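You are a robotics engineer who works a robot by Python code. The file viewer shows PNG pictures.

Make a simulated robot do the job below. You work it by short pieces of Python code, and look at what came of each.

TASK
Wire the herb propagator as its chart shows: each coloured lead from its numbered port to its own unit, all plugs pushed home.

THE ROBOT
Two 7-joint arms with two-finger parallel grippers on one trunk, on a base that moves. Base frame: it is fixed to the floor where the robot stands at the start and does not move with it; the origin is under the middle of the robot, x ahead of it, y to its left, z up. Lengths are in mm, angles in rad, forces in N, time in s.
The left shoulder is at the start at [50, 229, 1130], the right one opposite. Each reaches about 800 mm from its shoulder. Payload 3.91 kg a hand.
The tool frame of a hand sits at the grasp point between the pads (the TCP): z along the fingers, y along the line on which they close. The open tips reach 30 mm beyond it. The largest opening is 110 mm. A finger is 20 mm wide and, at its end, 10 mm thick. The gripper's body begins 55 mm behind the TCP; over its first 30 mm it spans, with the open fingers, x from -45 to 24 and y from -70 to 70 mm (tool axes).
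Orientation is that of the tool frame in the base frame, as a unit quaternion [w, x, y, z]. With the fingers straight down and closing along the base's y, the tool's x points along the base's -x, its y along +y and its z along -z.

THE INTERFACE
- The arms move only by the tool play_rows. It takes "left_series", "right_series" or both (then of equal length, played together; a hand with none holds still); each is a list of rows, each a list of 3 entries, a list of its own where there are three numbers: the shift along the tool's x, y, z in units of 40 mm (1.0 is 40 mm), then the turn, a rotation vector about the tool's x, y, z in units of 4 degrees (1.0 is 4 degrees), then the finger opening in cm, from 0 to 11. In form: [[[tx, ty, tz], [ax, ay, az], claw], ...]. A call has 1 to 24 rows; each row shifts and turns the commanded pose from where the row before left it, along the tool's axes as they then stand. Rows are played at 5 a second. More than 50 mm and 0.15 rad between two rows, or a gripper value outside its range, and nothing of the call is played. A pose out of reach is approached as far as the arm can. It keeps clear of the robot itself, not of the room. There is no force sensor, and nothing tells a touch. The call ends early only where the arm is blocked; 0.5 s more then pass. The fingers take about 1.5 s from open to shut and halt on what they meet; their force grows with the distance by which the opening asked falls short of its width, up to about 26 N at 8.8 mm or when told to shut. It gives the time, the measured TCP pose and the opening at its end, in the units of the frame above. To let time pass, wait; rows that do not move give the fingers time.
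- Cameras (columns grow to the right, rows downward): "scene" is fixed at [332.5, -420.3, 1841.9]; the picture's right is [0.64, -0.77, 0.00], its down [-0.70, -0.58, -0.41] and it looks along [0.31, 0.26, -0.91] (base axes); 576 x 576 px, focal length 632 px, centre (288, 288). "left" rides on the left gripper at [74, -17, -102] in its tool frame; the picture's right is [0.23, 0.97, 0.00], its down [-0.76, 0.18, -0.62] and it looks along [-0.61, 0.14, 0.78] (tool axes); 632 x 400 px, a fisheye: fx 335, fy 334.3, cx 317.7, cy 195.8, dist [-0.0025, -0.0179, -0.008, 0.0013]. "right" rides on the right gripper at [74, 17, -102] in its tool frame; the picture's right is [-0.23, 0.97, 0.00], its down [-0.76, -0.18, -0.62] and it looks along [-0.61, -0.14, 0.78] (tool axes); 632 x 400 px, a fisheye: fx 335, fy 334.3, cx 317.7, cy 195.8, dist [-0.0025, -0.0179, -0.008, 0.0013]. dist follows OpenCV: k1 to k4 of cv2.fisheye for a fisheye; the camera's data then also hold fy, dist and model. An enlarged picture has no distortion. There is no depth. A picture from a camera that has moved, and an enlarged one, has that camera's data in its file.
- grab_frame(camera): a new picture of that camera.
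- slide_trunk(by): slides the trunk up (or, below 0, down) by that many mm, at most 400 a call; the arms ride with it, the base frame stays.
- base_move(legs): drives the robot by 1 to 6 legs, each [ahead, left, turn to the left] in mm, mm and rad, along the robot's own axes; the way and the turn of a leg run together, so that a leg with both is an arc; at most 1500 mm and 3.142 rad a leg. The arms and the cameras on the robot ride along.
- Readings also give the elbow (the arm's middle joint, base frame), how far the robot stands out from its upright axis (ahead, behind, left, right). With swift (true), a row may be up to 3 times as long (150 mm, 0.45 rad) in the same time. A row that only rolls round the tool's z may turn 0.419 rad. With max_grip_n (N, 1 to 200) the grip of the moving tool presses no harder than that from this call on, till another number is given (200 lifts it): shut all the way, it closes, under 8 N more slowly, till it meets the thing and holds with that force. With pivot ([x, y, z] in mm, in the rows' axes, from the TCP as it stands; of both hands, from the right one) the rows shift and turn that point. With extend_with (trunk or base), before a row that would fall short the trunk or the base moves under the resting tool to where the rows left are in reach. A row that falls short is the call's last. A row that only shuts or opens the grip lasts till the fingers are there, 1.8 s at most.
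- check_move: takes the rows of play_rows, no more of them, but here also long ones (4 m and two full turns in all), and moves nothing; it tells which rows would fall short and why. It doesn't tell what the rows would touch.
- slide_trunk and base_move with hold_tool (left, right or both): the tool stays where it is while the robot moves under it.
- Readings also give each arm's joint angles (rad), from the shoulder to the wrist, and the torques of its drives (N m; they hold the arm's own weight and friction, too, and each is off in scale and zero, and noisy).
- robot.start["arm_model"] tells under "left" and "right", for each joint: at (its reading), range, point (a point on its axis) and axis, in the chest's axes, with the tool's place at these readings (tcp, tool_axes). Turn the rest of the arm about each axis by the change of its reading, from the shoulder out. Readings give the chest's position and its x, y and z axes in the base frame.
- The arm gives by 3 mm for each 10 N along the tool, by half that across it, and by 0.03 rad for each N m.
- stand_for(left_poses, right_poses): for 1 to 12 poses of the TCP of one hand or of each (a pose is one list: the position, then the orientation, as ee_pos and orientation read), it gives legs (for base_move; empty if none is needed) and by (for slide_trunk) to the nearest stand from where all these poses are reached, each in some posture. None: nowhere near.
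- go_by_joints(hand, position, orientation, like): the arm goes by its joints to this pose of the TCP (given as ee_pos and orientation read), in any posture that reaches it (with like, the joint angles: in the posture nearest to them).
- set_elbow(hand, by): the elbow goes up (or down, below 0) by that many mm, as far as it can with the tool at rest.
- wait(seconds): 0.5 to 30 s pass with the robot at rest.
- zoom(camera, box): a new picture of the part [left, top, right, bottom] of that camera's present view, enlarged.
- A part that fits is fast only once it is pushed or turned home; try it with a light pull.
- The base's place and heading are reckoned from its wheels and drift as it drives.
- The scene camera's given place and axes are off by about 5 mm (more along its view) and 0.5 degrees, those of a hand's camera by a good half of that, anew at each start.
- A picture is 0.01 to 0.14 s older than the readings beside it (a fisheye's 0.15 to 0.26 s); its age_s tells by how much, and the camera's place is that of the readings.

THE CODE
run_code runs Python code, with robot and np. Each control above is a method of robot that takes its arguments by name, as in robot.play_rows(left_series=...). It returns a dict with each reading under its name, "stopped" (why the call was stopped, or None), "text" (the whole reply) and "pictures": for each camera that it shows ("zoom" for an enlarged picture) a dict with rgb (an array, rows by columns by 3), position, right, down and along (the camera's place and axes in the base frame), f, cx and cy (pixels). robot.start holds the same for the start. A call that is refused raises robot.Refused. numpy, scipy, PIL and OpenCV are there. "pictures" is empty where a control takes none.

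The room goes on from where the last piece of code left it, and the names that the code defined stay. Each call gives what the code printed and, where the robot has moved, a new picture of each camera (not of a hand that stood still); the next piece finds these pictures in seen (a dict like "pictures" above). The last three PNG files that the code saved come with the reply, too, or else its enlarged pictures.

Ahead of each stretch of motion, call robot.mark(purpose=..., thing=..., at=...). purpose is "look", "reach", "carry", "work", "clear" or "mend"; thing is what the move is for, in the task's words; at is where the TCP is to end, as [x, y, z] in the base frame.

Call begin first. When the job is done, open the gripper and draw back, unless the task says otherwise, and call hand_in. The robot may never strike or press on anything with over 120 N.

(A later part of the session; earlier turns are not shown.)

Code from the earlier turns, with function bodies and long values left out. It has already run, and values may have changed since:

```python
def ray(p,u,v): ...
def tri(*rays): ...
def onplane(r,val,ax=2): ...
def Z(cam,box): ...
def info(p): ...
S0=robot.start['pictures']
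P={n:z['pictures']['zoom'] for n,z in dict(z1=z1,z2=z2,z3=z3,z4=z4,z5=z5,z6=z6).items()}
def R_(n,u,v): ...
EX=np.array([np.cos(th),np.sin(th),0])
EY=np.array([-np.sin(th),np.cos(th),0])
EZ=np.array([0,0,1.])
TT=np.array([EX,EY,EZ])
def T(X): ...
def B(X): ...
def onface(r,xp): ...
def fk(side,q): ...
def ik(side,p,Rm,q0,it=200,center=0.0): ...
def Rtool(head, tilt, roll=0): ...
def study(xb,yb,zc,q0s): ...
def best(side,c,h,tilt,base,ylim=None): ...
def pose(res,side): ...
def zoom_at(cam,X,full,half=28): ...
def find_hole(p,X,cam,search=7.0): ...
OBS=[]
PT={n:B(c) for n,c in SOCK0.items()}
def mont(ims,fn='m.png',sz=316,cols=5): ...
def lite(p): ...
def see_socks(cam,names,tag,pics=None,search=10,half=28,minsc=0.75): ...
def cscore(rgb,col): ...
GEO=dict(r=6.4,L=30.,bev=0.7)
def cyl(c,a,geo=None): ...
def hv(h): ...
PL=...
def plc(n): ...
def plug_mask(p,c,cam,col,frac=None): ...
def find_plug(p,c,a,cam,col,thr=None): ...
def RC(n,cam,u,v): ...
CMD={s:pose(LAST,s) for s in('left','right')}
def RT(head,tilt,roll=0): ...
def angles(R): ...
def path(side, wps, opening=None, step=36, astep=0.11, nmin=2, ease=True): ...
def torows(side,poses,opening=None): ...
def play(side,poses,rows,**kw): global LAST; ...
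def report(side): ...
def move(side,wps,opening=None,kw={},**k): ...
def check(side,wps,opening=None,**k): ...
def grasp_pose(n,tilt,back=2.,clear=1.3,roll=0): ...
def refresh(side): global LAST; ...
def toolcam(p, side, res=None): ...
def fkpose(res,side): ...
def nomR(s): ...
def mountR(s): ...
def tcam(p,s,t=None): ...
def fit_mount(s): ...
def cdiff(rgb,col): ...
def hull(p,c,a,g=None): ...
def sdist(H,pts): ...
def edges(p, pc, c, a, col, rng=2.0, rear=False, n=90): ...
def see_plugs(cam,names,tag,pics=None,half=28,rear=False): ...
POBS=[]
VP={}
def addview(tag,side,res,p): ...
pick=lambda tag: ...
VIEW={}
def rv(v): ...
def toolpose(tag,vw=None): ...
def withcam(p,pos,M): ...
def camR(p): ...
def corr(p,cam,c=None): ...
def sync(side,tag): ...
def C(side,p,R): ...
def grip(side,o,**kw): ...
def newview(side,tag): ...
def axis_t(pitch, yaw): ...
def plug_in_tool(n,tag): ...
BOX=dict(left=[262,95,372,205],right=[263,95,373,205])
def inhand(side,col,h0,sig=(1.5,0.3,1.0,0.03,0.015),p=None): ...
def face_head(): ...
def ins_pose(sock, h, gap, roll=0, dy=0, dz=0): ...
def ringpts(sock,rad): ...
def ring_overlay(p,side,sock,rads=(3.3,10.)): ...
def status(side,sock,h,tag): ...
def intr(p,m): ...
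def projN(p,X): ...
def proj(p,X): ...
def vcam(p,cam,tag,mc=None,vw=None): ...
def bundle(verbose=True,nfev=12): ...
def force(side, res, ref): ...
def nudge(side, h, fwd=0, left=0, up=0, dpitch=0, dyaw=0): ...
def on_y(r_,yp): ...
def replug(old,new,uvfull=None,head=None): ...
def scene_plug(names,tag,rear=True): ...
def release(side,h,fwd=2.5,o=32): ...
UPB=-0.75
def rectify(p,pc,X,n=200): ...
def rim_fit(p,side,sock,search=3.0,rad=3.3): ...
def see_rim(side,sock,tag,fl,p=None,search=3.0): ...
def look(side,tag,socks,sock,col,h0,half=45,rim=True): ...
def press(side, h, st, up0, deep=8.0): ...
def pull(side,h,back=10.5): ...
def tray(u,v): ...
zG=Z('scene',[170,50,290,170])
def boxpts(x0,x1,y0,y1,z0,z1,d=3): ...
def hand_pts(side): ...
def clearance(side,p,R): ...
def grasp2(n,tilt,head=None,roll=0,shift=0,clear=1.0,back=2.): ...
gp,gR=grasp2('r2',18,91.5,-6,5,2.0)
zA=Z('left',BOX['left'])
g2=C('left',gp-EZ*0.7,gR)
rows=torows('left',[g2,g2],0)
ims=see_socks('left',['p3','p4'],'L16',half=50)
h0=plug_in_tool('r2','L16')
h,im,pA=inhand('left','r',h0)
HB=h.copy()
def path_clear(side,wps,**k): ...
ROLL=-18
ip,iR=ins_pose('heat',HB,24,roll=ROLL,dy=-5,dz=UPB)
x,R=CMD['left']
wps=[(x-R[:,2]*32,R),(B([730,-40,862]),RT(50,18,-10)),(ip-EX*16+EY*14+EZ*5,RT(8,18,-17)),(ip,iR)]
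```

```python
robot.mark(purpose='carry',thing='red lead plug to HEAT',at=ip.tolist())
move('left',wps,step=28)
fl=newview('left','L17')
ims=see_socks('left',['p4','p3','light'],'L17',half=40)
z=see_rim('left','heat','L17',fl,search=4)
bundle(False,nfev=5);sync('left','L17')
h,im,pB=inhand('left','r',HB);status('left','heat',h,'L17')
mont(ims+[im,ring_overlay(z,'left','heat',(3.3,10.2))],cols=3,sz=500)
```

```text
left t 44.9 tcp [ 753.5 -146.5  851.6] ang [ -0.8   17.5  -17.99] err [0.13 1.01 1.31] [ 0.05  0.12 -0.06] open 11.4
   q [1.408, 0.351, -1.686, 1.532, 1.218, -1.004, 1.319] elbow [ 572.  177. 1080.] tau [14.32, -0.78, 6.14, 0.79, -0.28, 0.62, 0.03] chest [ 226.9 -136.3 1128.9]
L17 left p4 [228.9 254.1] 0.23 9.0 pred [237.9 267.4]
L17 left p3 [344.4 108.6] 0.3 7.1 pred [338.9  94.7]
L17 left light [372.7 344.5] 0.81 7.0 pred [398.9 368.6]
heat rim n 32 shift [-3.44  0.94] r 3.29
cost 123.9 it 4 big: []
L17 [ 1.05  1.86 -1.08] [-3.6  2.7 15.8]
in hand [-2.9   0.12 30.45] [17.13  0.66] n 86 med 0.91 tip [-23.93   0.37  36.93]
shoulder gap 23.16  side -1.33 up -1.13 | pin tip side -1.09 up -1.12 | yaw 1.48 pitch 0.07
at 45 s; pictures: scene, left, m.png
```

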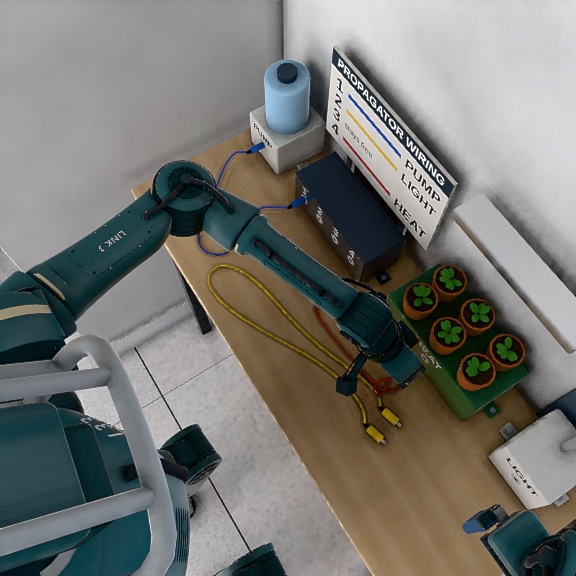

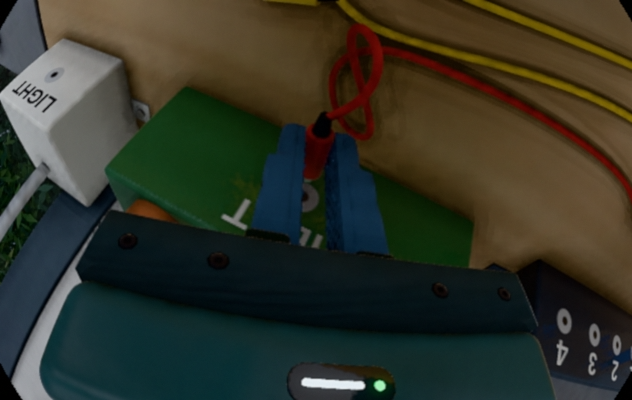

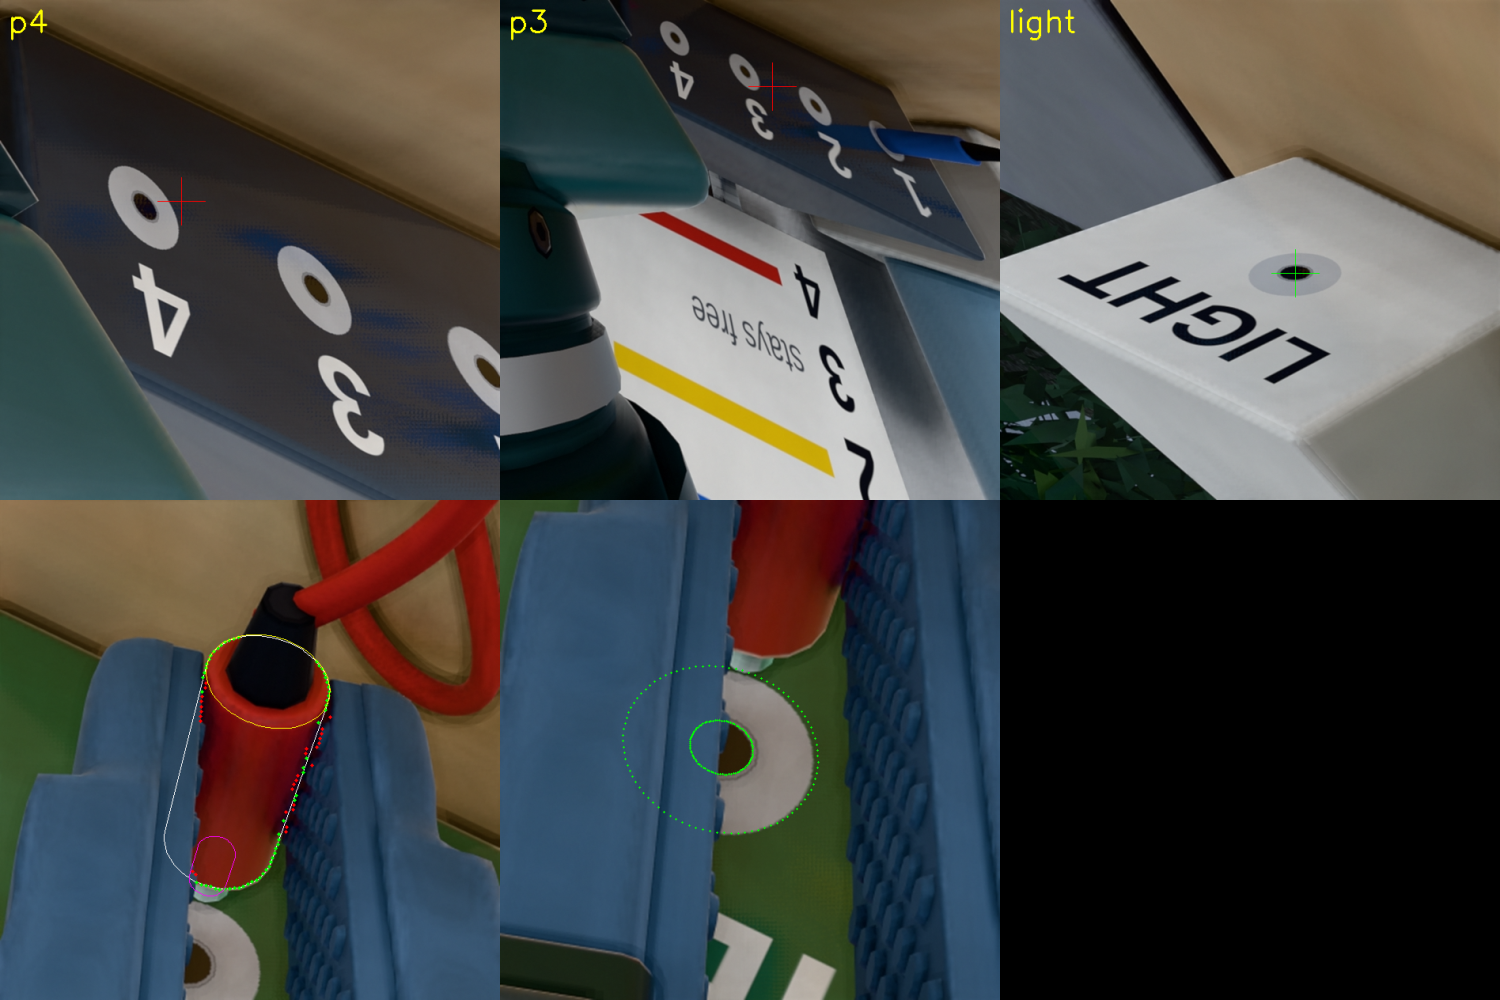

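```python
def drop(tag):
    OBS[:]=[o for o in OBS if o['tag']!=tag];POBS[:]=[o for o in POBS if o['tag']!=tag];VP.pop(tag,None);VIEW.pop(tag,None)
drop('L17')
LAST=robot.wait(seconds=0.5);report('left')
fl=newview('left','L17')
ims=see_socks('left',['p4','light'],'L17',half=35)
z=see_rim('left','heat','L17',fl,search=4)
bundle(False,nfev=5);sync('left','L17')
h,im,pB=inhand('left','r',HB);status('left','heat',h,'L17')
mont(ims+[im,ring_overlay(z,'left','heat',(3.3,10.2))],cols=2,sz=500)
```

```text
left t 45.4 tcp [ 753.1 -146.5  851.7] ang [ -0.7   17.6  -17.99] err [-0.18  1.02  1.41] [0.02 0.03 0.07] open 11.4
   q [1.408, 0.351, -1.686, 1.534, 1.215, -1.004, 1.325] elbow [ 572.  177. 1080.] tau [14.9, -0.17, 6.15, 0.47, -0.2, 0.48, 0.01] chest [ 226.9 -136.3 1129. ]
L17 left p4 [262.1 280.6] 0.93 6.7 pred [248.2 275. ]
L17 left light [396.8 367.7] 0.99 6.6 pred [393.5 363.4]
heat rim n 63 shift [0.78 0.22] r 3.27
cost 113.5 it 3 big: []
L17 [ 0.47 -0.26 -0.55] [-0.7  0.7 -2.5]
in hand [-2.95  0.11 30.51] [17.22  0.65] n 85 med 0.82 tip [-23.96   0.35  37.03]
shoulder gap 23.36  side -4.33 up -0.40 | pin tip side -4.25 up -0.38 | yaw 0.49 pitch 0.13
at 45 s; pictures: scene, m.png
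```

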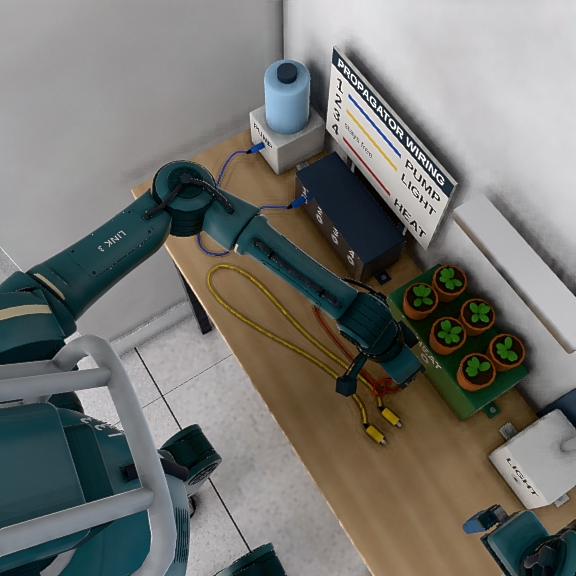

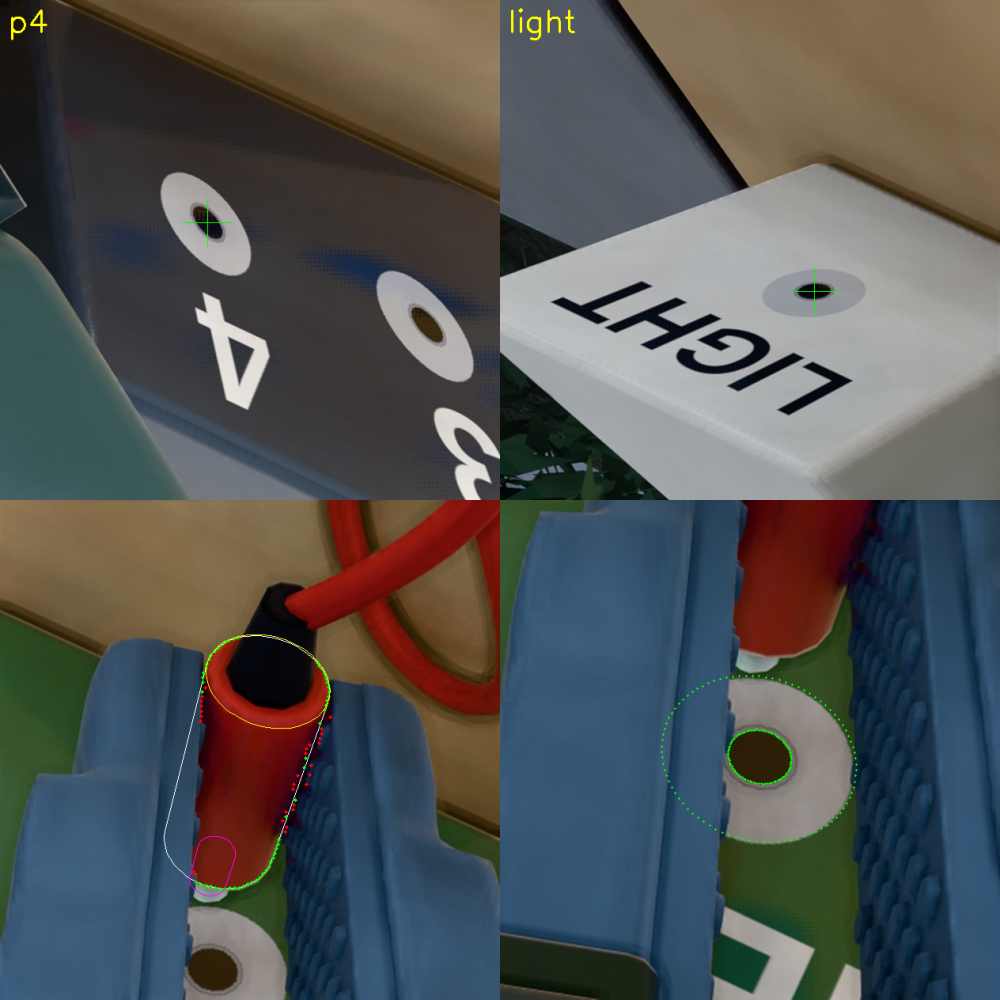

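```python
def move(side,wps,opening=None,kw={},hold=2,**k):
    poses,rows=path(side,wps,opening,**k)
    for _ in range(hold):rows.append([[0,0,0],[0,0,0],rows[-1][2]])
    return play(side,poses,rows,**kw)
HB=h.copy();HB[4]=0.008
bs=np.array([-0.9*np.sin(np.radians(-ROLL)),-0.9*np.cos(np.radians(ROLL))])
ip,iR=ins_pose('heat',HB,11,roll=ROLL,dy=bs[0],dz=bs[1])
robot.mark(purpose='carry',thing='red lead plug to HEAT',at=ip.tolist())
move('left',[C('left',ip,iR)],step=8,ease=False,hold=1)
h,st=look('left','L18',['p4','light'],'heat','r',HB,half=35)
```

```text
left t 46.2 tcp [ 766.4 -141.6  849.9] ang [ -1.21  17.61 -18.16] err [ 0.44  1.87 -0.05] [-0.33 -0.21 -0.1 ] open 11.4
   q [1.405, 0.347, -1.674, 1.478, 1.25, -0.995, 1.251] elbow [ 571.  178. 1075.] tau [14.53, -0.45, 5.89, 0.44, -0.27, 0.57, 0.07] chest [ 227.  -136.4 1129. ]
L18 left p4 [235.7 269.9] 0.91 6.5 pred [241.6 271.7]
L18 left light [400.7 374.1] 0.99 6.6 pred [396.1 369.6]
heat rim n 12 shift [0.42 0.43] r 3.3
cost 114.2 it 3 big: []
L18 [-0.81 -0.01  0.32] [ 1.  -0.   0.3]
in hand [-3.34  0.1  31.23] [16.45  0.11] n 84 med 0.79 tip [-24.44   0.14  37.46]
shoulder gap 10.57  side -0.41 up -0.85 | pin tip side -0.44 up -0.69 | yaw -0.21 pitch 1.07
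at 46 s; pictures: scene, left, m.png
```

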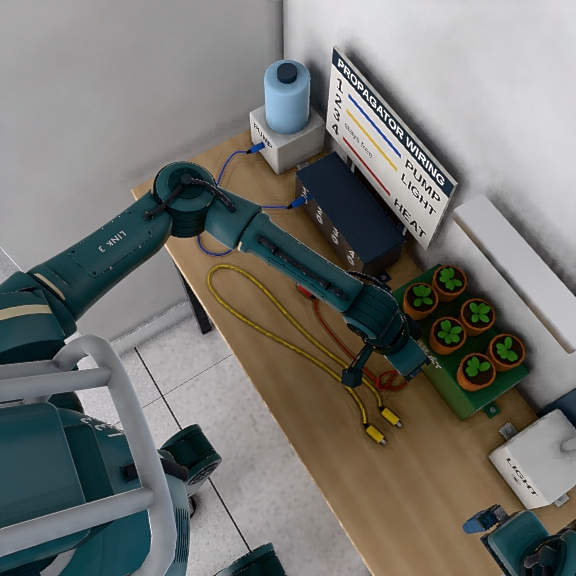

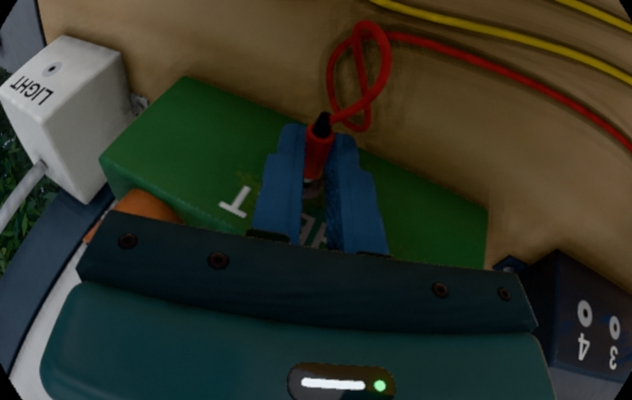

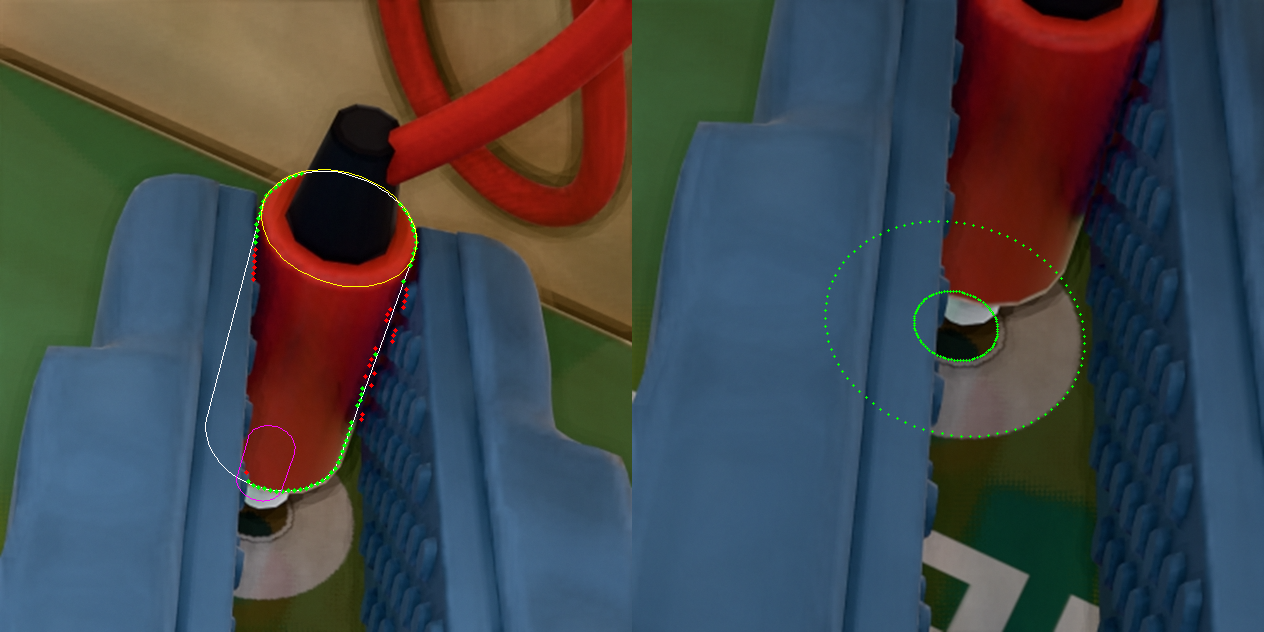

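```python
st=status('left','heat',HB,'L18');st[1]+=0.25
REF=LAST
robot.mark(purpose='work',thing='red lead plug into HEAT',at=ins_pose('heat',HB,0,roll=ROLL)[0].tolist())
press('left',HB,st,-0.65)
print('force',force('left',LAST,REF))
h,st=look('left','L19',['p4','light'],'heat','r',HB,rim=False,half=35)
```

```text
shoulder gap 11.15  side -0.20 up -0.52 | pin tip side -0.22 up -0.49 | yaw -0.12 pitch 0.22
left t 47.9 tcp [ 776.9 -143.   850.4] ang [ -1.22  17.52 -17.69] err [-7.53  0.68  0.89] [ 0.58  1.   -0.14] open 11.4
   q [1.4, 0.321, -1.663, 1.414, 1.271, -0.998, 1.206] elbow [ 576.  171. 1078.] tau [19.53, 0.68, 8.3, -4.29, -2.51, 2.39, 0.02] chest [ 226.7 -136.1 1128.6]
force [16.1 -4.1 -0.9]
L19 left p4 [254.  267.3] 0.94 6.7 pred [239.8 272.4]
L19 left light [409.8 374.3] 0.99 6.6 pred [405.5 373.3]
cost 115.6 it 3 big: []
L19 [ 0.67 -0.55  0.54] [ 0.6 -1.4 -4.8]
in hand [-3.15  0.02 31.  ] [16.73 -0.3 ] n 85 med 0.86 tip [-24.22  -0.09  37.33]
shoulder gap -1.31  side -1.26 up -0.81 | pin tip side -1.40 up -0.68 | yaw -0.91 pitch 0.88
at 48 s; pictures: scene, left, m.png
```

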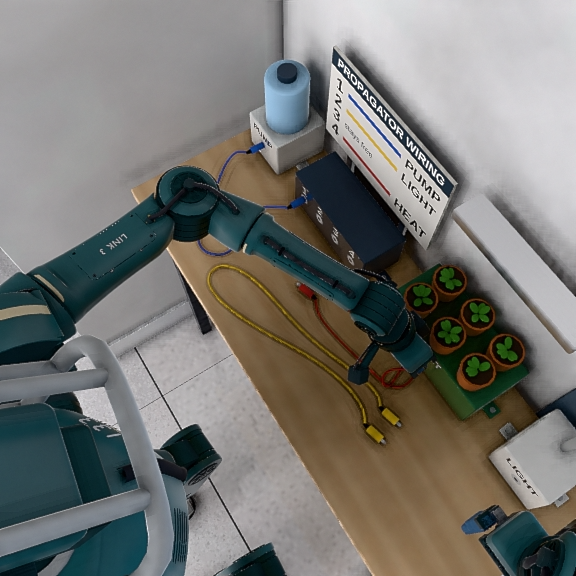

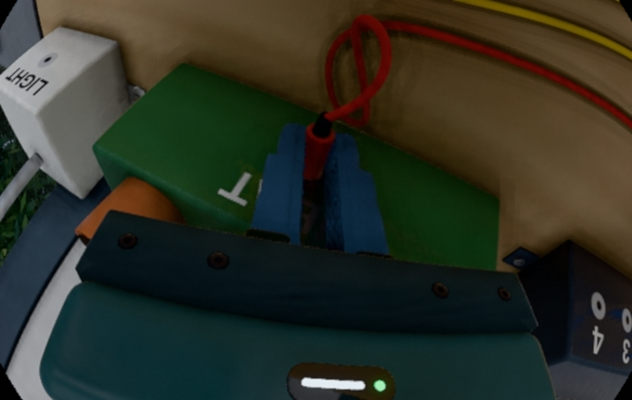

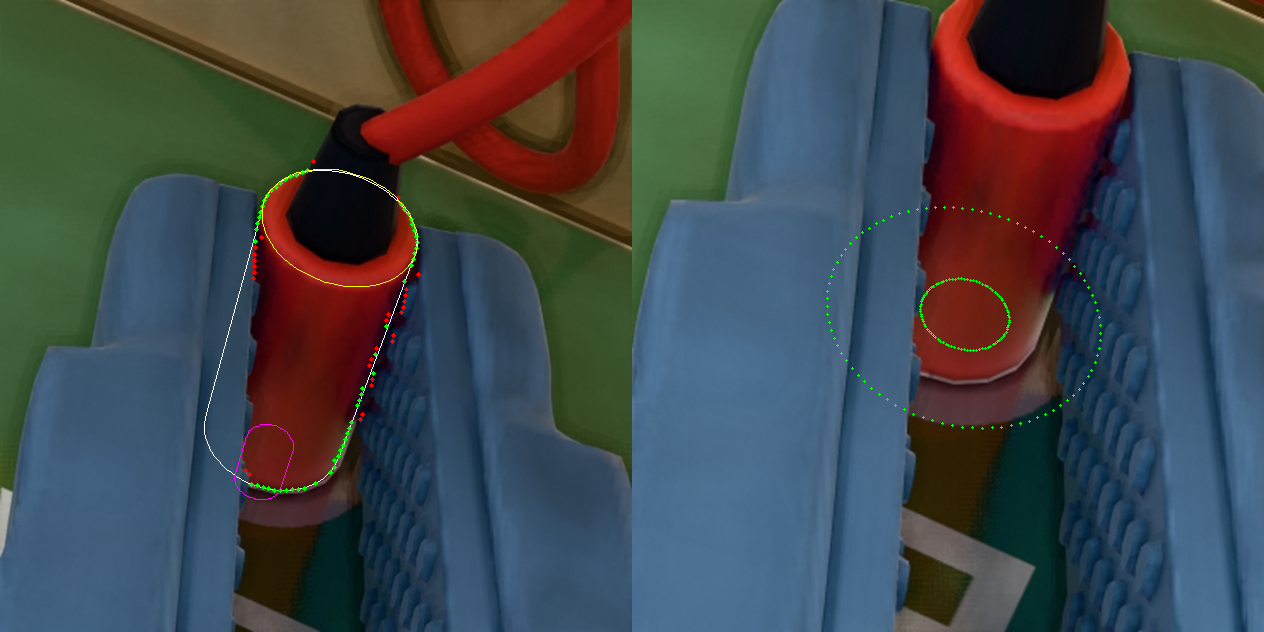

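```python
def pull(side,h,back=10.5):
    return move(side,[nudge(side,h,fwd=-back,up=-0.3,dpitch=-1.7)],step=4,ease=False,hold=1)
zA=Z('left',BOX['left'])
robot.mark(purpose='work',thing='red lead plug in HEAT, light pull',at=ins_pose('heat',HB,0,roll=ROLL)[0].tolist())
pull('left',HB)
print('force',force('left',LAST,REF))
zB=Z('left',BOX['left'])
zS=Z('scene',[270,260,420,410])
mont([zA['rgb'],zB['rgb'],zS['rgb']],sz=600)
```

```text
left t 48.8 tcp [ 776.9 -142.7  850.3] ang [ -1.08  17.48 -18.21] err [2.18 0.9  0.32] [-0.44 -0.41 -0.01] open 11.4
   q [1.395, 0.33, -1.656, 1.426, 1.269, -0.995, 1.208] elbow [ 577.  173. 1075.] tau [13.97, -1.29, 4.79, 1.52, 0.61, -0.19, 0.01] chest [ 228.9 -136.3 1128.8]
force [-6.   2.3  1.1]
at 49 s; pictures: scene, m.png
```

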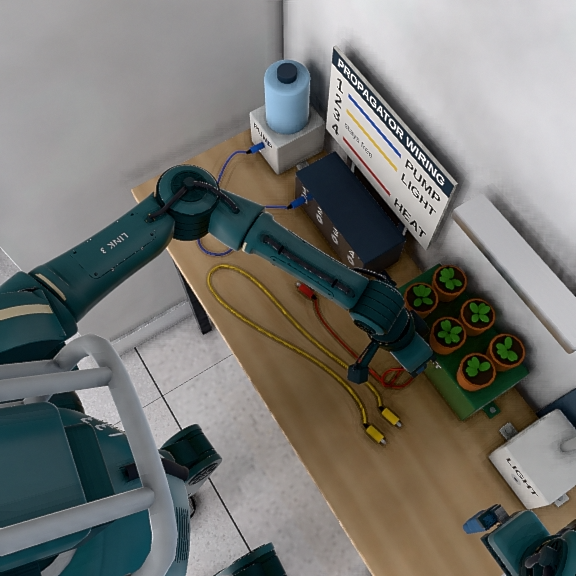

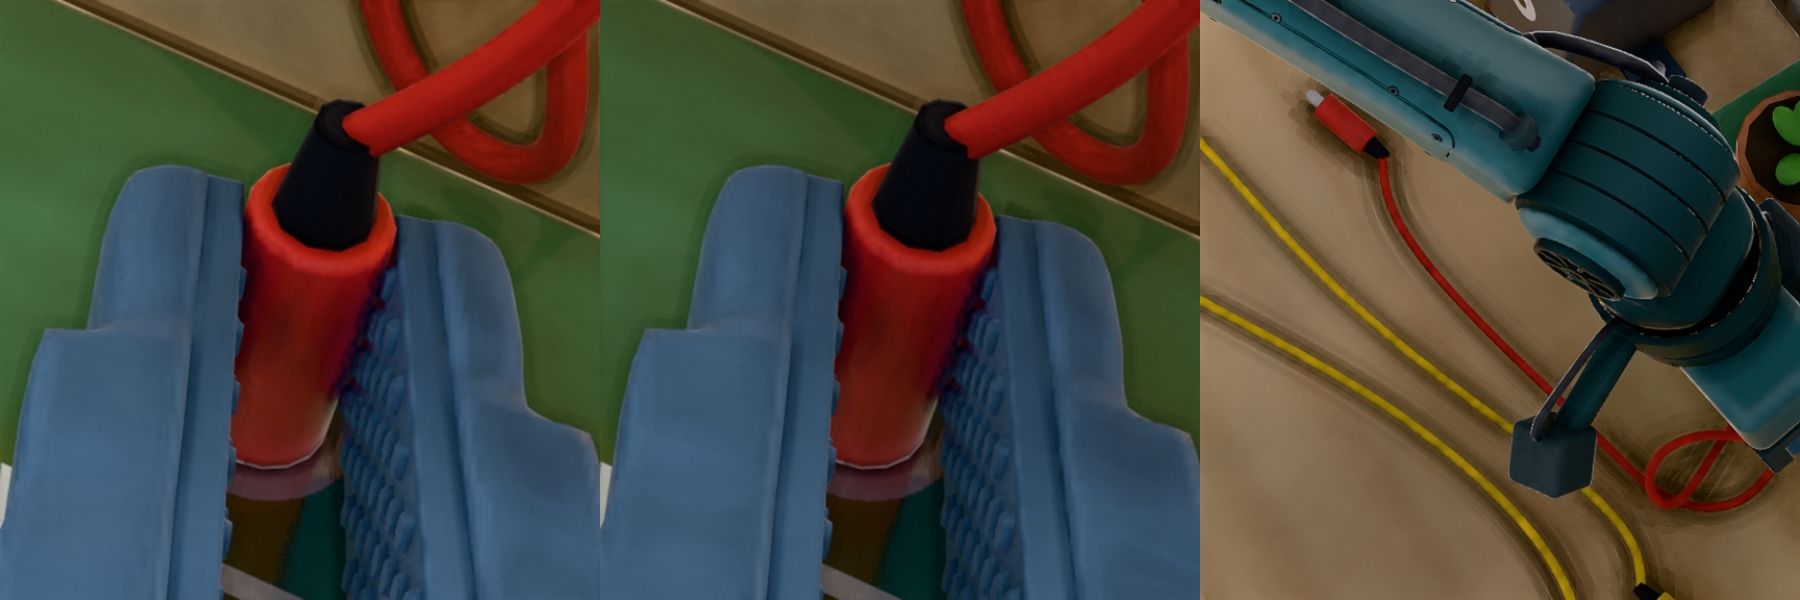

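```python
replug('r1','r1n',(305,290),104)
ims=scene_plug(['r1n'],'s3');bundle(False,nfev=4);print(T(plc('r1n')[0]),np.degrees(PL['r1n'][2])+18)
gp,gR=grasp2('r1n',16,clear=0.7);print(clearance('left',gp,gR))
x,R=CMD['left']
wps=[(x-R[:,2]*35,R),(B([730,-30,888]),RT(52,17,-8)),(gp-gR[:,2]*40,gR)]
path_clear('left',wps);check('left',wps+[(gp,gR)])
mont(ims,sz=400)
```

```text
s3 r1n [716.4  70.  785.9] 104.6 80
cost 116.3 it 3 big: []
L19 [ 0.66 -0.55  0.54] [ 0.6 -1.4 -4.7]
[716.386  70.021 785.923] 104.61494276475135
{'rail': ('hub', 22.0), 'box': ('hub', 73.2), 'cam': ('pots', 4.7)}
{'rail': ('pots', 24.8), 'box': ('leaves', 16.4), 'cam': ('pots', 4.6)}
21 every row is in reach
at 49 s; pictures: scene, m.png
```

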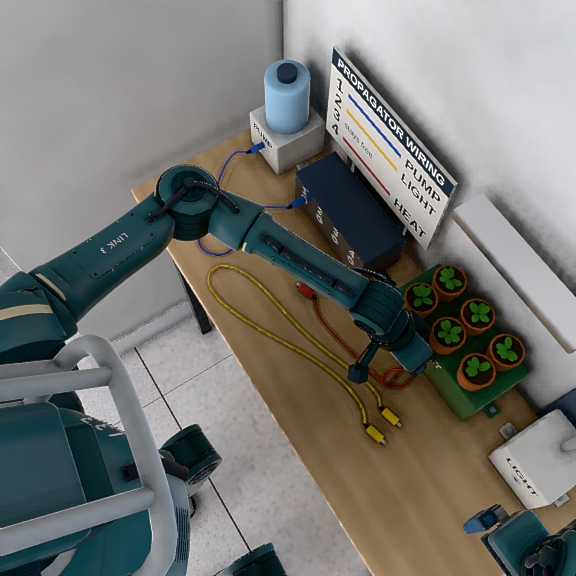

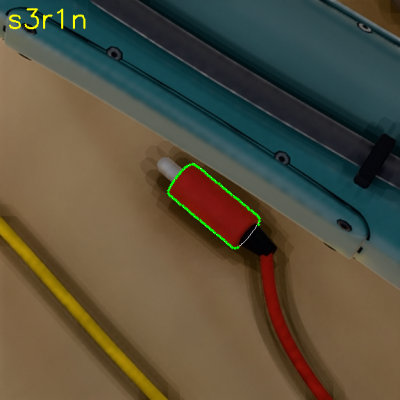

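```python
gp,gR=grasp2('r1n',15,99.5,clear=0.7);print(clearance('left',gp,gR))
robot.mark(purpose='clear',thing='red lead plug in HEAT',at=CMD['left'][0].tolist())
release('left',HB,fwd=2,o=32)
x,R=CMD['left']
wps=[(x-R[:,2]*35,R),(B([728,-25,888]),RT(50,16,-8)),(gp-gR[:,2]*40,gR)]
path_clear('left',wps)
robot.mark(purpose='reach',thing='second red lead plug',at=gp.tolist())
move('left',wps)
fl=newview('left','L20')
ims=see_plugs('left',['r1n'],'L20',half=50,rear=True)+see_socks('left',['p2','p3','p4'],'L20',half=45)
bundle(False,nfev=5);sync('left','L20')
P['c3']=zoom_at('scene',PT['heat']-EX*40,S0['scene'],45)
mont(ims+[P['c3']['rgb']],sz=400,cols=3)
x,R=toolpose('L20');gp,gR=grasp2('r1n',15,99.5,clear=0.7);print(T(gp),angles(gR),R.T@(gp-x))
```

```text
{'rail': ('hub', 25.5), 'box': ('hub', 73.4), 'cam': ('pots', 16.2)}
left t 49.5 tcp [ 777.3 -142.7  850. ] ang [ -0.86  17.05 -18.05] err [0.59 0.95 0.02] [-0.16 -0.08  0.08] open 31.8
   q [1.395, 0.325, -1.656, 1.414, 1.278, -1.002, 1.201] elbow [ 575.  169. 1074.] tau [15.07, -1.34, 6.0, -0.13, -0.02, 0.45, -0.01] chest [ 228.5 -136.3 1128.8]
{'rail': ('pots', 22.9), 'box': ('leaves', 14.8), 'cam': ('pots', 16.2)}
left t 53.9 tcp [720.3  51.6 850.7] ang [99.59 14.82  0.11] err [0.56 0.57 0.29] [-0.17  0.14  0.09] open 31.8
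   q [1.412, 0.565, -1.648, 1.531, 1.339, -1.644, 2.73] elbow [ 550.  242. 1084.] tau [15.2, -0.46, 6.14, 0.39, -0.08, -0.23, -0.02] chest [ 228.6 -137.6 1130.9]
L20 r1n [715.6  69.1 785.9] 104.7 79
L20 left p2 [333.  363.8] 0.24 8.7 pred [357.2 311.7]
L20 left p3 [370.1 324.4] 0.87 6.8 pred [359.2 329.6]
L20 left p4 [380.4 344.5] 0.89 6.8 pred [368.7 351.3]
cost 118.4 it 4 big: []
L20 [0.81 0.38 0.46] [-1.7 -2.1 -0.9]
[717.96   61.228 811.767] [99.5 15.   0. ] [ 0.781  1.327 40.337]
at 54 s; pictures: scene, left, m.png
```

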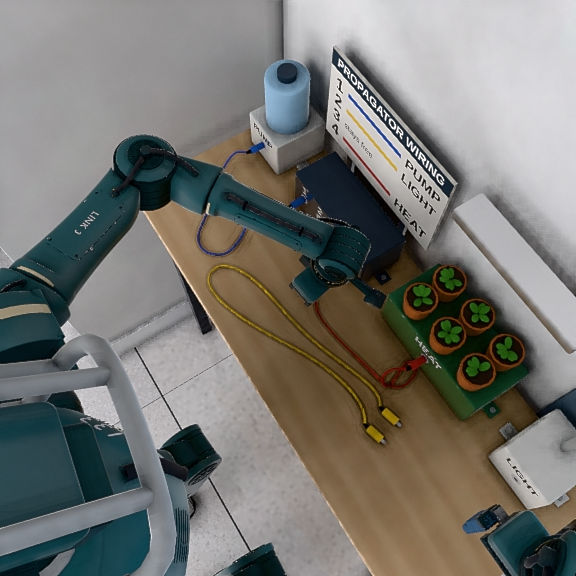

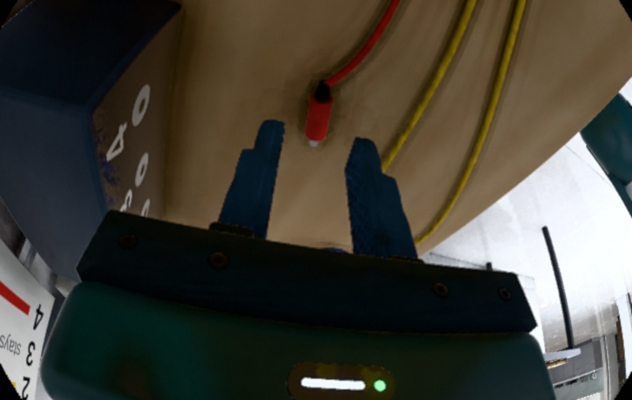

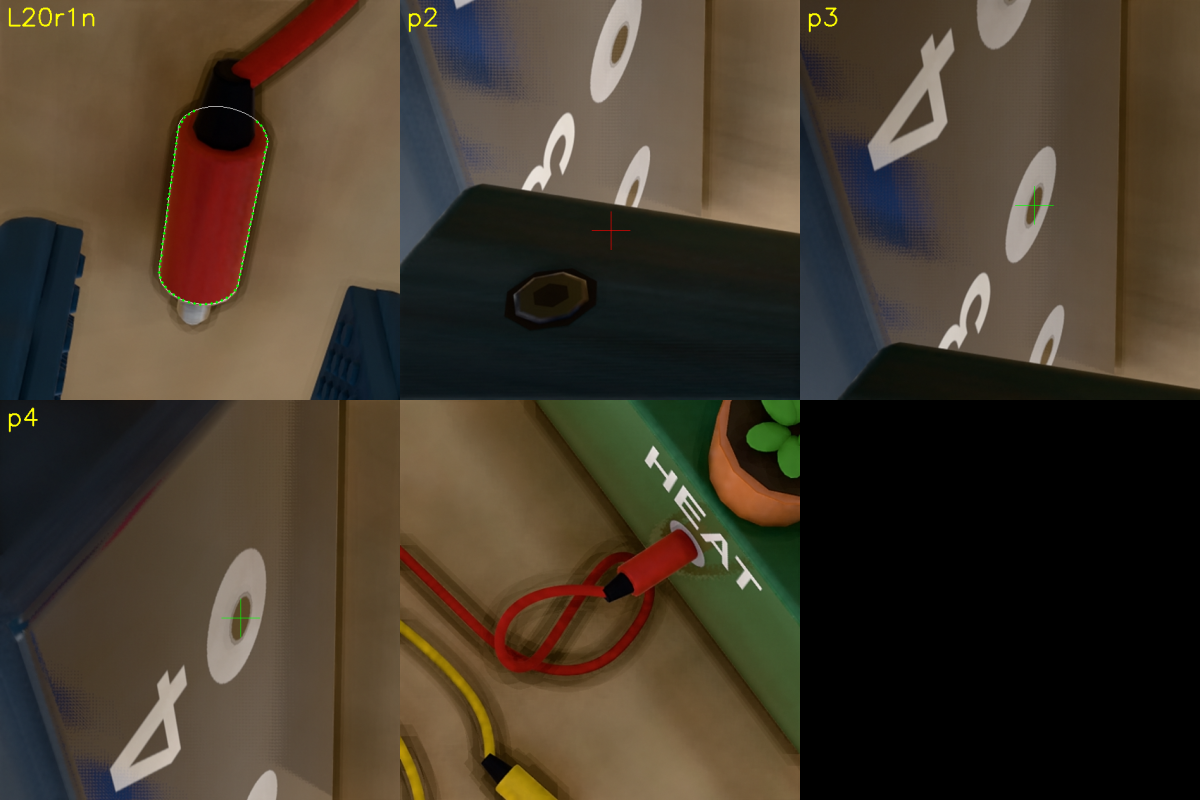

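```python
robot.mark(purpose='reach',thing='second red lead plug',at=gp.tolist())
move('left',[C('left',gp,gR)],step=20,hold=0)
grip('left',0)
fl=newview('left','L21')
ims=see_socks('left',['p3','p4'],'L21',half=50)
bundle(False,nfev=4);sync('left','L21')
h0=plug_in_tool('r1n','L21');print(h0[:3],np.degrees(h0[3:]));h0[1]=0.1;h0[4]=0.003;H0=h0.copy()
h,im,pA=inhand('left','r',H0)
mont(ims+[im],sz=500)
```

```text
left t 55.0 tcp [715.4  59.5 811.6] ang [99.57 14.83 -0.05] err [-1.42 -0.73  0.39] [-0.4   0.01  0.14] open 31.8
   q [1.354, 0.567, -1.691, 1.504, 1.293, -1.564, 2.726] elbow [ 547.  241. 1070.] tau [14.77, 0.6, 5.46, 0.4, -0.15, -0.11, -0.01] chest [ 227.8 -137.4 1131.4]
left t 55.8 tcp [715.5  59.6 811.6] ang [99.57 14.83 -0.05] err [-1.35 -0.61  0.39] [-0.4   0.01  0.14] open 11.8
   q [1.354, 0.569, -1.691, 1.506, 1.293, -1.564, 2.726] elbow [ 547.  241. 1070.] tau [14.29, -0.16, 5.53, 0.28, -0.08, -0.19, 0.02] chest [ 227.9 -137.3 1131.3]
L21 left p3 [381.1 310.4] 0.29 9.7 pred [369.9 304.4]
L21 left p4 [403.6 351.4] 0.93 6.9 pred [383.8 347.1]
cost 119.7 it 3 big: []
L21 [ 1.01 -0.68  0.4 ] [-0.  -0.7 -1.2]
[-3.719 -1.464 28.177] [14.859  5.019]
in hand [-3.55  0.05 28.31] [14.51 -0.01] n 81 med 0.67 tip [-24.84   0.05  33.82]
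at 56 s; pictures: scene, left, m.png
```

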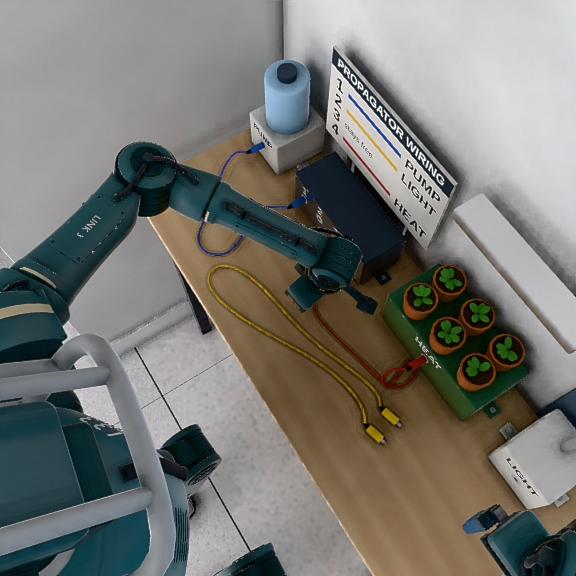

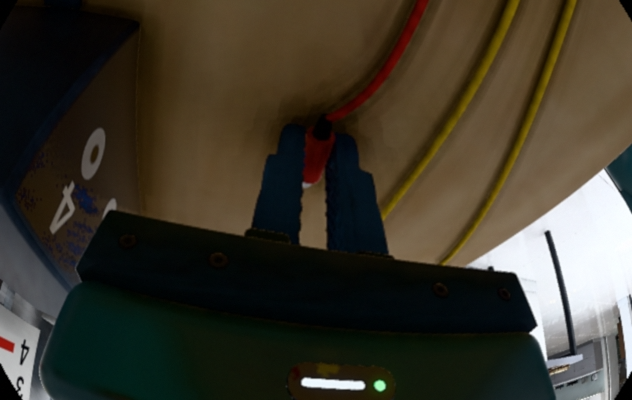

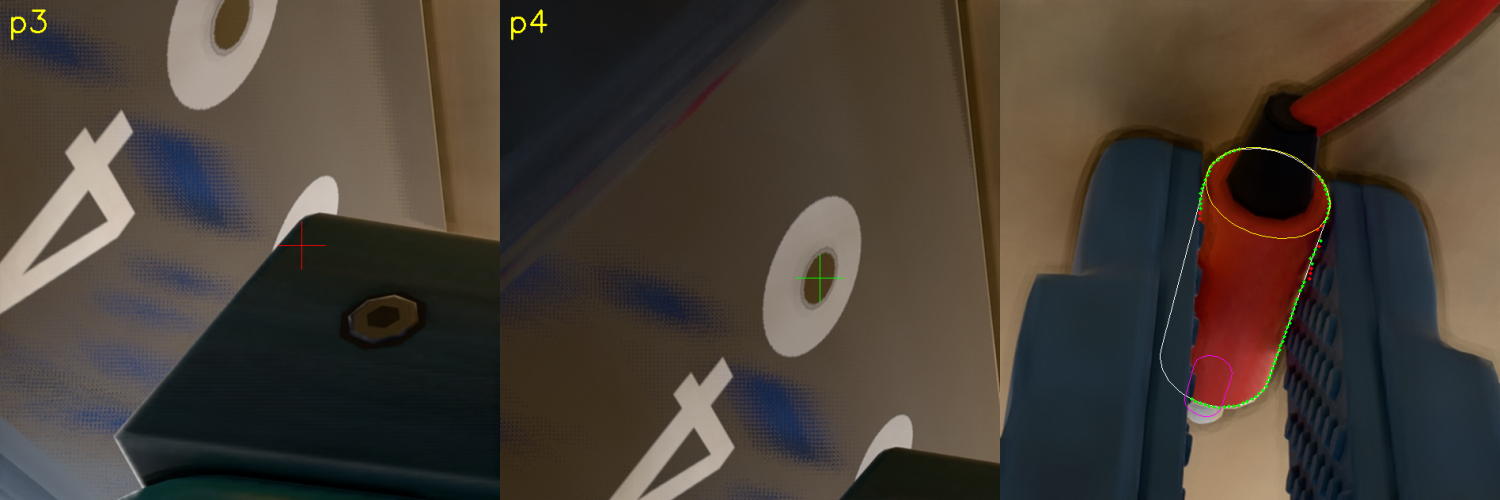

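```python
HB=np.r_[h[:3],(h[3:]+H0[3:])/2]
ip,iR=ins_pose('p4',HB,14,dz=-0.6)
x,R=CMD['left']
wps=[(x+EZ*28,R),(B([735,62,858]),RT(50,15)),(ip-EX*14+EZ*3,RT(6,15)),(ip,iR)]
path_clear('left',wps)
robot.mark(purpose='carry',thing='red lead plug to port 4',at=ip.tolist())
move('left',wps,step=28)
h,st=look('left','L22',['p2','p3','heat'][:2],'p4','r',H0)
st=status('left','p4',HB,'L22')
```

```text
{'rail': ('hub', 29.4), 'box': ('hub', 44.0), 'cam': ('pots', 19.5)}
left t 60.3 tcp [764.7  63.3 852.1] ang [-0.45 15.01 -0.01] err [-1.49 -0.39  1.64] [-0.11 -0.31  0.18] open 11.8
   q [1.487, 0.728, -1.756, 1.625, 1.271, -1.182, 0.979] elbow [ 525.  283. 1106.] tau [14.37, 0.44, 6.1, 0.24, -0.19, 0.17, 0.06] chest [ 228.7 -136.5 1129.8]
L22 left p2 [302.3 312.8] 0.93 6.7 pred [289.6 310.7]
L22 left p3 [316.5 317.5] 0.93 6.7 pred [306.8 315.8]
p4 rim n 18 shift [ 0.44 -0.03] r 3.3
cost 121.1 it 2 big: []
L22 [ 0.69 -0.39 -0.59] [-2.7  1.  -3.9]
in hand [-3.71  0.04 28.63] [13.99 -0.06] n 82 med 0.72 tip [-25.05   0.01  33.95]
shoulder gap 13.83  side -0.91 up 0.47 | pin tip side -0.93 up 0.63 | yaw -0.11 pitch 1.05
shoulder gap 14.07  side -0.86 up 0.57 | pin tip side -0.86 up 0.63 | yaw 0.03 pitch 0.35
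at 60 s; pictures: scene, left, m.png
```

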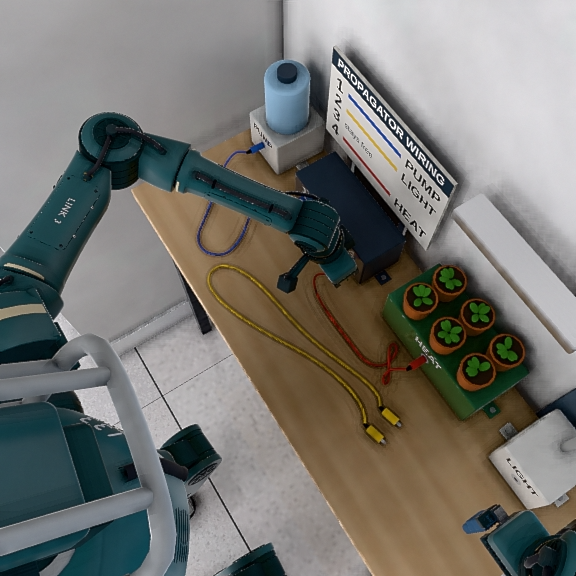

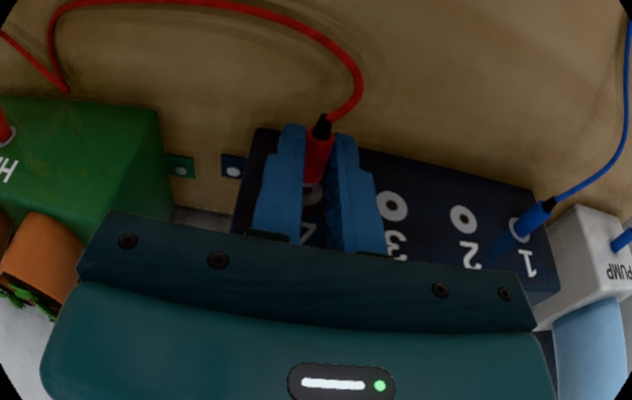

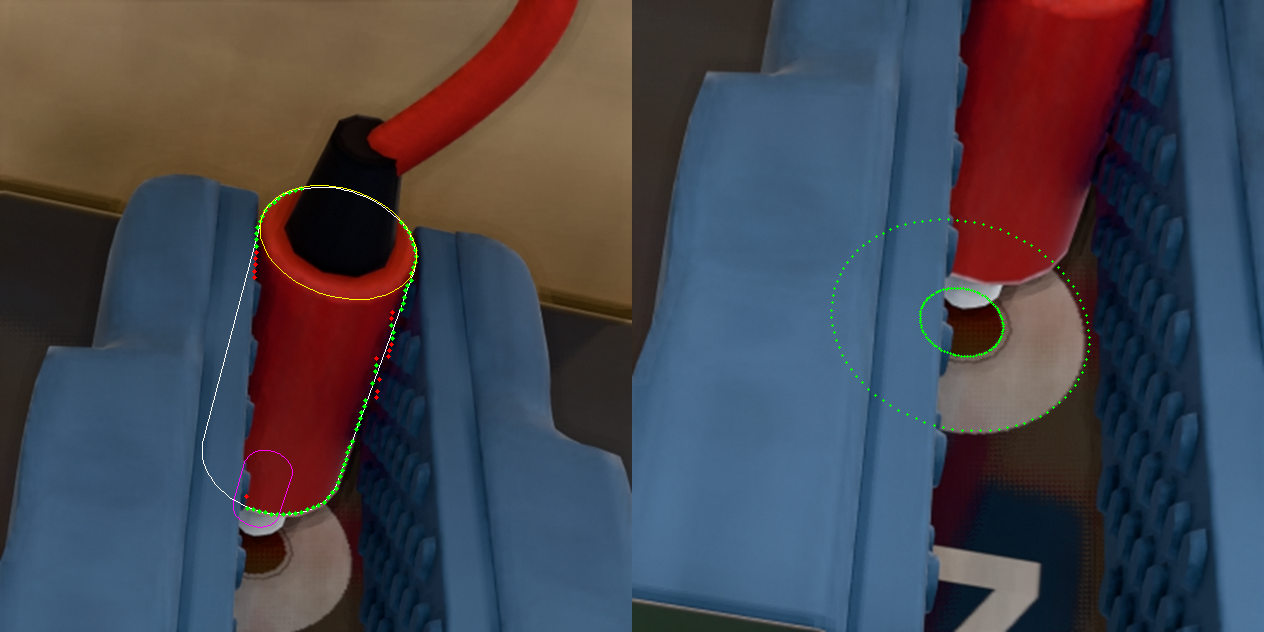

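```python
def press2(side,h,st,up0,side0=0,deep=8.0):
    ref=LAST;keep=CMD[side];poses=[]
    def add(**k):
        CMD[side]=nudge(side,h,**k);poses.append(CMD[side])
    g=st[0];f0=max(0.3,g-11.0)
    add(fwd=f0,left=side0-st[1],up=up0-st[2]);g-=f0
    for _ in range(2):add(fwd=(g-3.5)/2,dpitch=0.1)
    CMD[side]=keep;play(side,poses,torows(side,poses))
    F=force(side,LAST,ref);lag=T(CMD[side][0]-pose(LAST,side)[0])[0];print('entering: force',F,'lag',lag.round(1))
    if F[0]>7:print('not entering');return False
    keep=CMD[side];poses=[]
    add(fwd=5.5,dpitch=0.25)
    for _ in range(2):add(fwd=(deep-2)/2,up=0.15,dpitch=0.45)
    CMD[side]=keep;play(side,poses,torows(side,poses));print('home: force',force(side,LAST,ref));return True
REF=LAST
robot.mark(purpose='work',thing='red lead plug into port 4',at=ins_pose('p4',HB,0)[0].tolist())
ok=press2('left',HB,st,-0.65)
h,st=look('left','L23',['p2','p3'],'p4','r',H0,rim=False)
```

```text
left t 61.3 tcp [774.8  63.8 849.6] ang [-0.7  14.58 -0.16] err [-1.85 -0.6   0.45] [-0.06  0.34 -0.07] open 11.8
   q [1.48, 0.709, -1.747, 1.573, 1.292, -1.176, 0.937] elbow [ 527.  277. 1106.] tau [14.4, 0.59, 5.6, -2.54, -1.17, 0.52, -0.02] chest [ 227.3 -137.4 1129.3]
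entering: force [ 6.7  1.7 -4.4] lag 1.8
left t 62.2 tcp [780.9  64.2 849.4] ang [-0.43 15.11  0.12] err [-6.75 -0.1   0.45] [0.41 0.84 0.2 ] open 11.7
   q [1.477, 0.695, -1.742, 1.543, 1.292, -1.173, 0.925] elbow [ 529.  276. 1101.] tau [17.84, 0.62, 7.33, -4.89, -2.87, 2.18, 0.05] chest [ 226.4 -137.4 1130.7]
home: force [18.6  0.7 -5.8]
L23 left p2 [293.6 300.7] 0.94 6.7 pred [286.4 310.4]
L23 left p3 [305.8 309.2] 0.93 6.6 pred [302.4 322.8]
cost 122.8 it 2 big: []
L23 [1.21 0.01 0.32] [-2.6 -0.4 -3.1]
in hand [-3.77 -0.02 28.78] [13.88 -0.61] n 81 med 0.69 tip [-25.13  -0.26  34.06]
shoulder gap -1.77  side -0.02 up -1.46 | pin tip side -0.13 up -1.26 | yaw -0.69 pitch 1.22
at 62 s; pictures: scene, left, m.png
```

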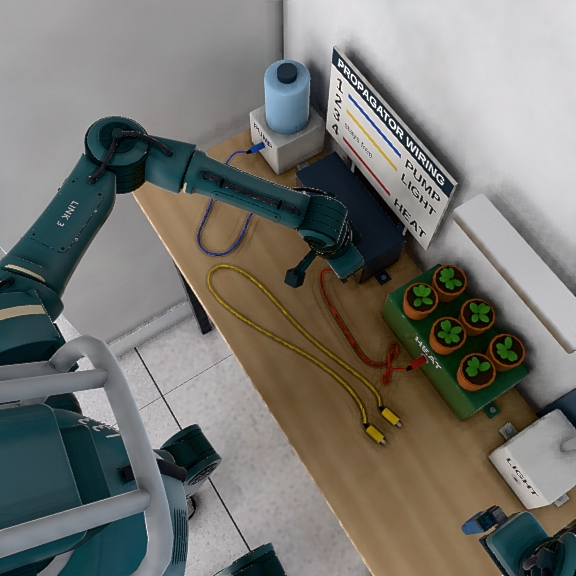

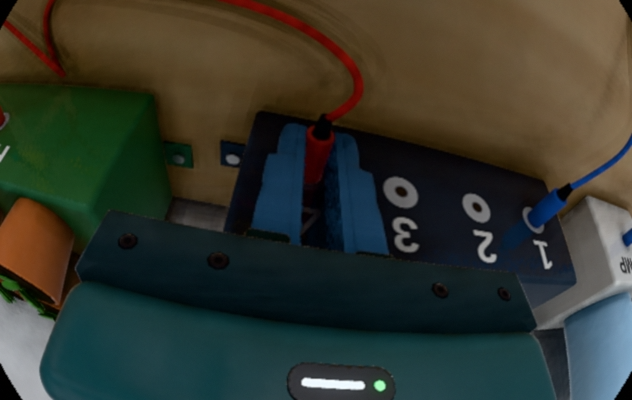

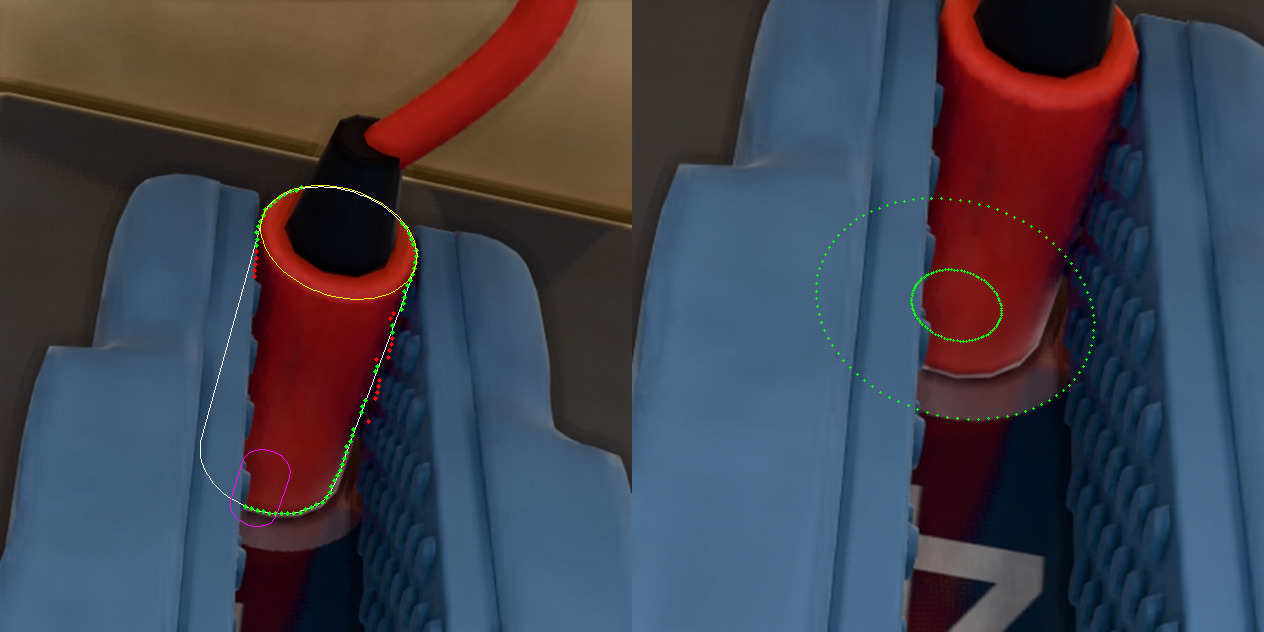

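```python
zA=Z('left',BOX['left'])
robot.mark(purpose='work',thing='red lead plug in port 4, light pull',at=ins_pose('p4',HB,0)[0].tolist())
pull('left',HB)
print('force',force('left',LAST,REF))
zB=Z('left',BOX['left'])
zS=Z('scene',[335,330,455,450])
replug('y1','y1n');replug('y2','y2n')
ims=scene_plug(['y1n','y2n'],'s4');bundle(False,nfev=3)
mont([zA['rgb'],zB['rgb'],zS['rgb']],sz=600)
```

```text
left t 63.1 tcp [781.1  64.3 849.6] ang [-0.57 14.56 -0.06] err [ 3.16 -0.13  0.22] [-0.13 -0.2   0.06] open 11.7
   q [1.477, 0.698, -1.737, 1.55, 1.297, -1.182, 0.923] elbow [ 531.  274. 1102.] tau [13.78, 1.14, 5.11, 0.0, 0.04, -0.81, 0.04] chest [ 228.1 -136.4 1130. ]
force [-3.8  2.9  0.9]
s4 y1n [ 668.3 -203.6  786. ] -76.9 90
s4 y2n [ 706.5 -194.6  786. ] -76.9 90
cost 126.0 it 2 big: []
L23 [1.2  0.   0.32] [-2.6 -0.4 -3.1]
at 63 s; pictures: scene, m.png
```

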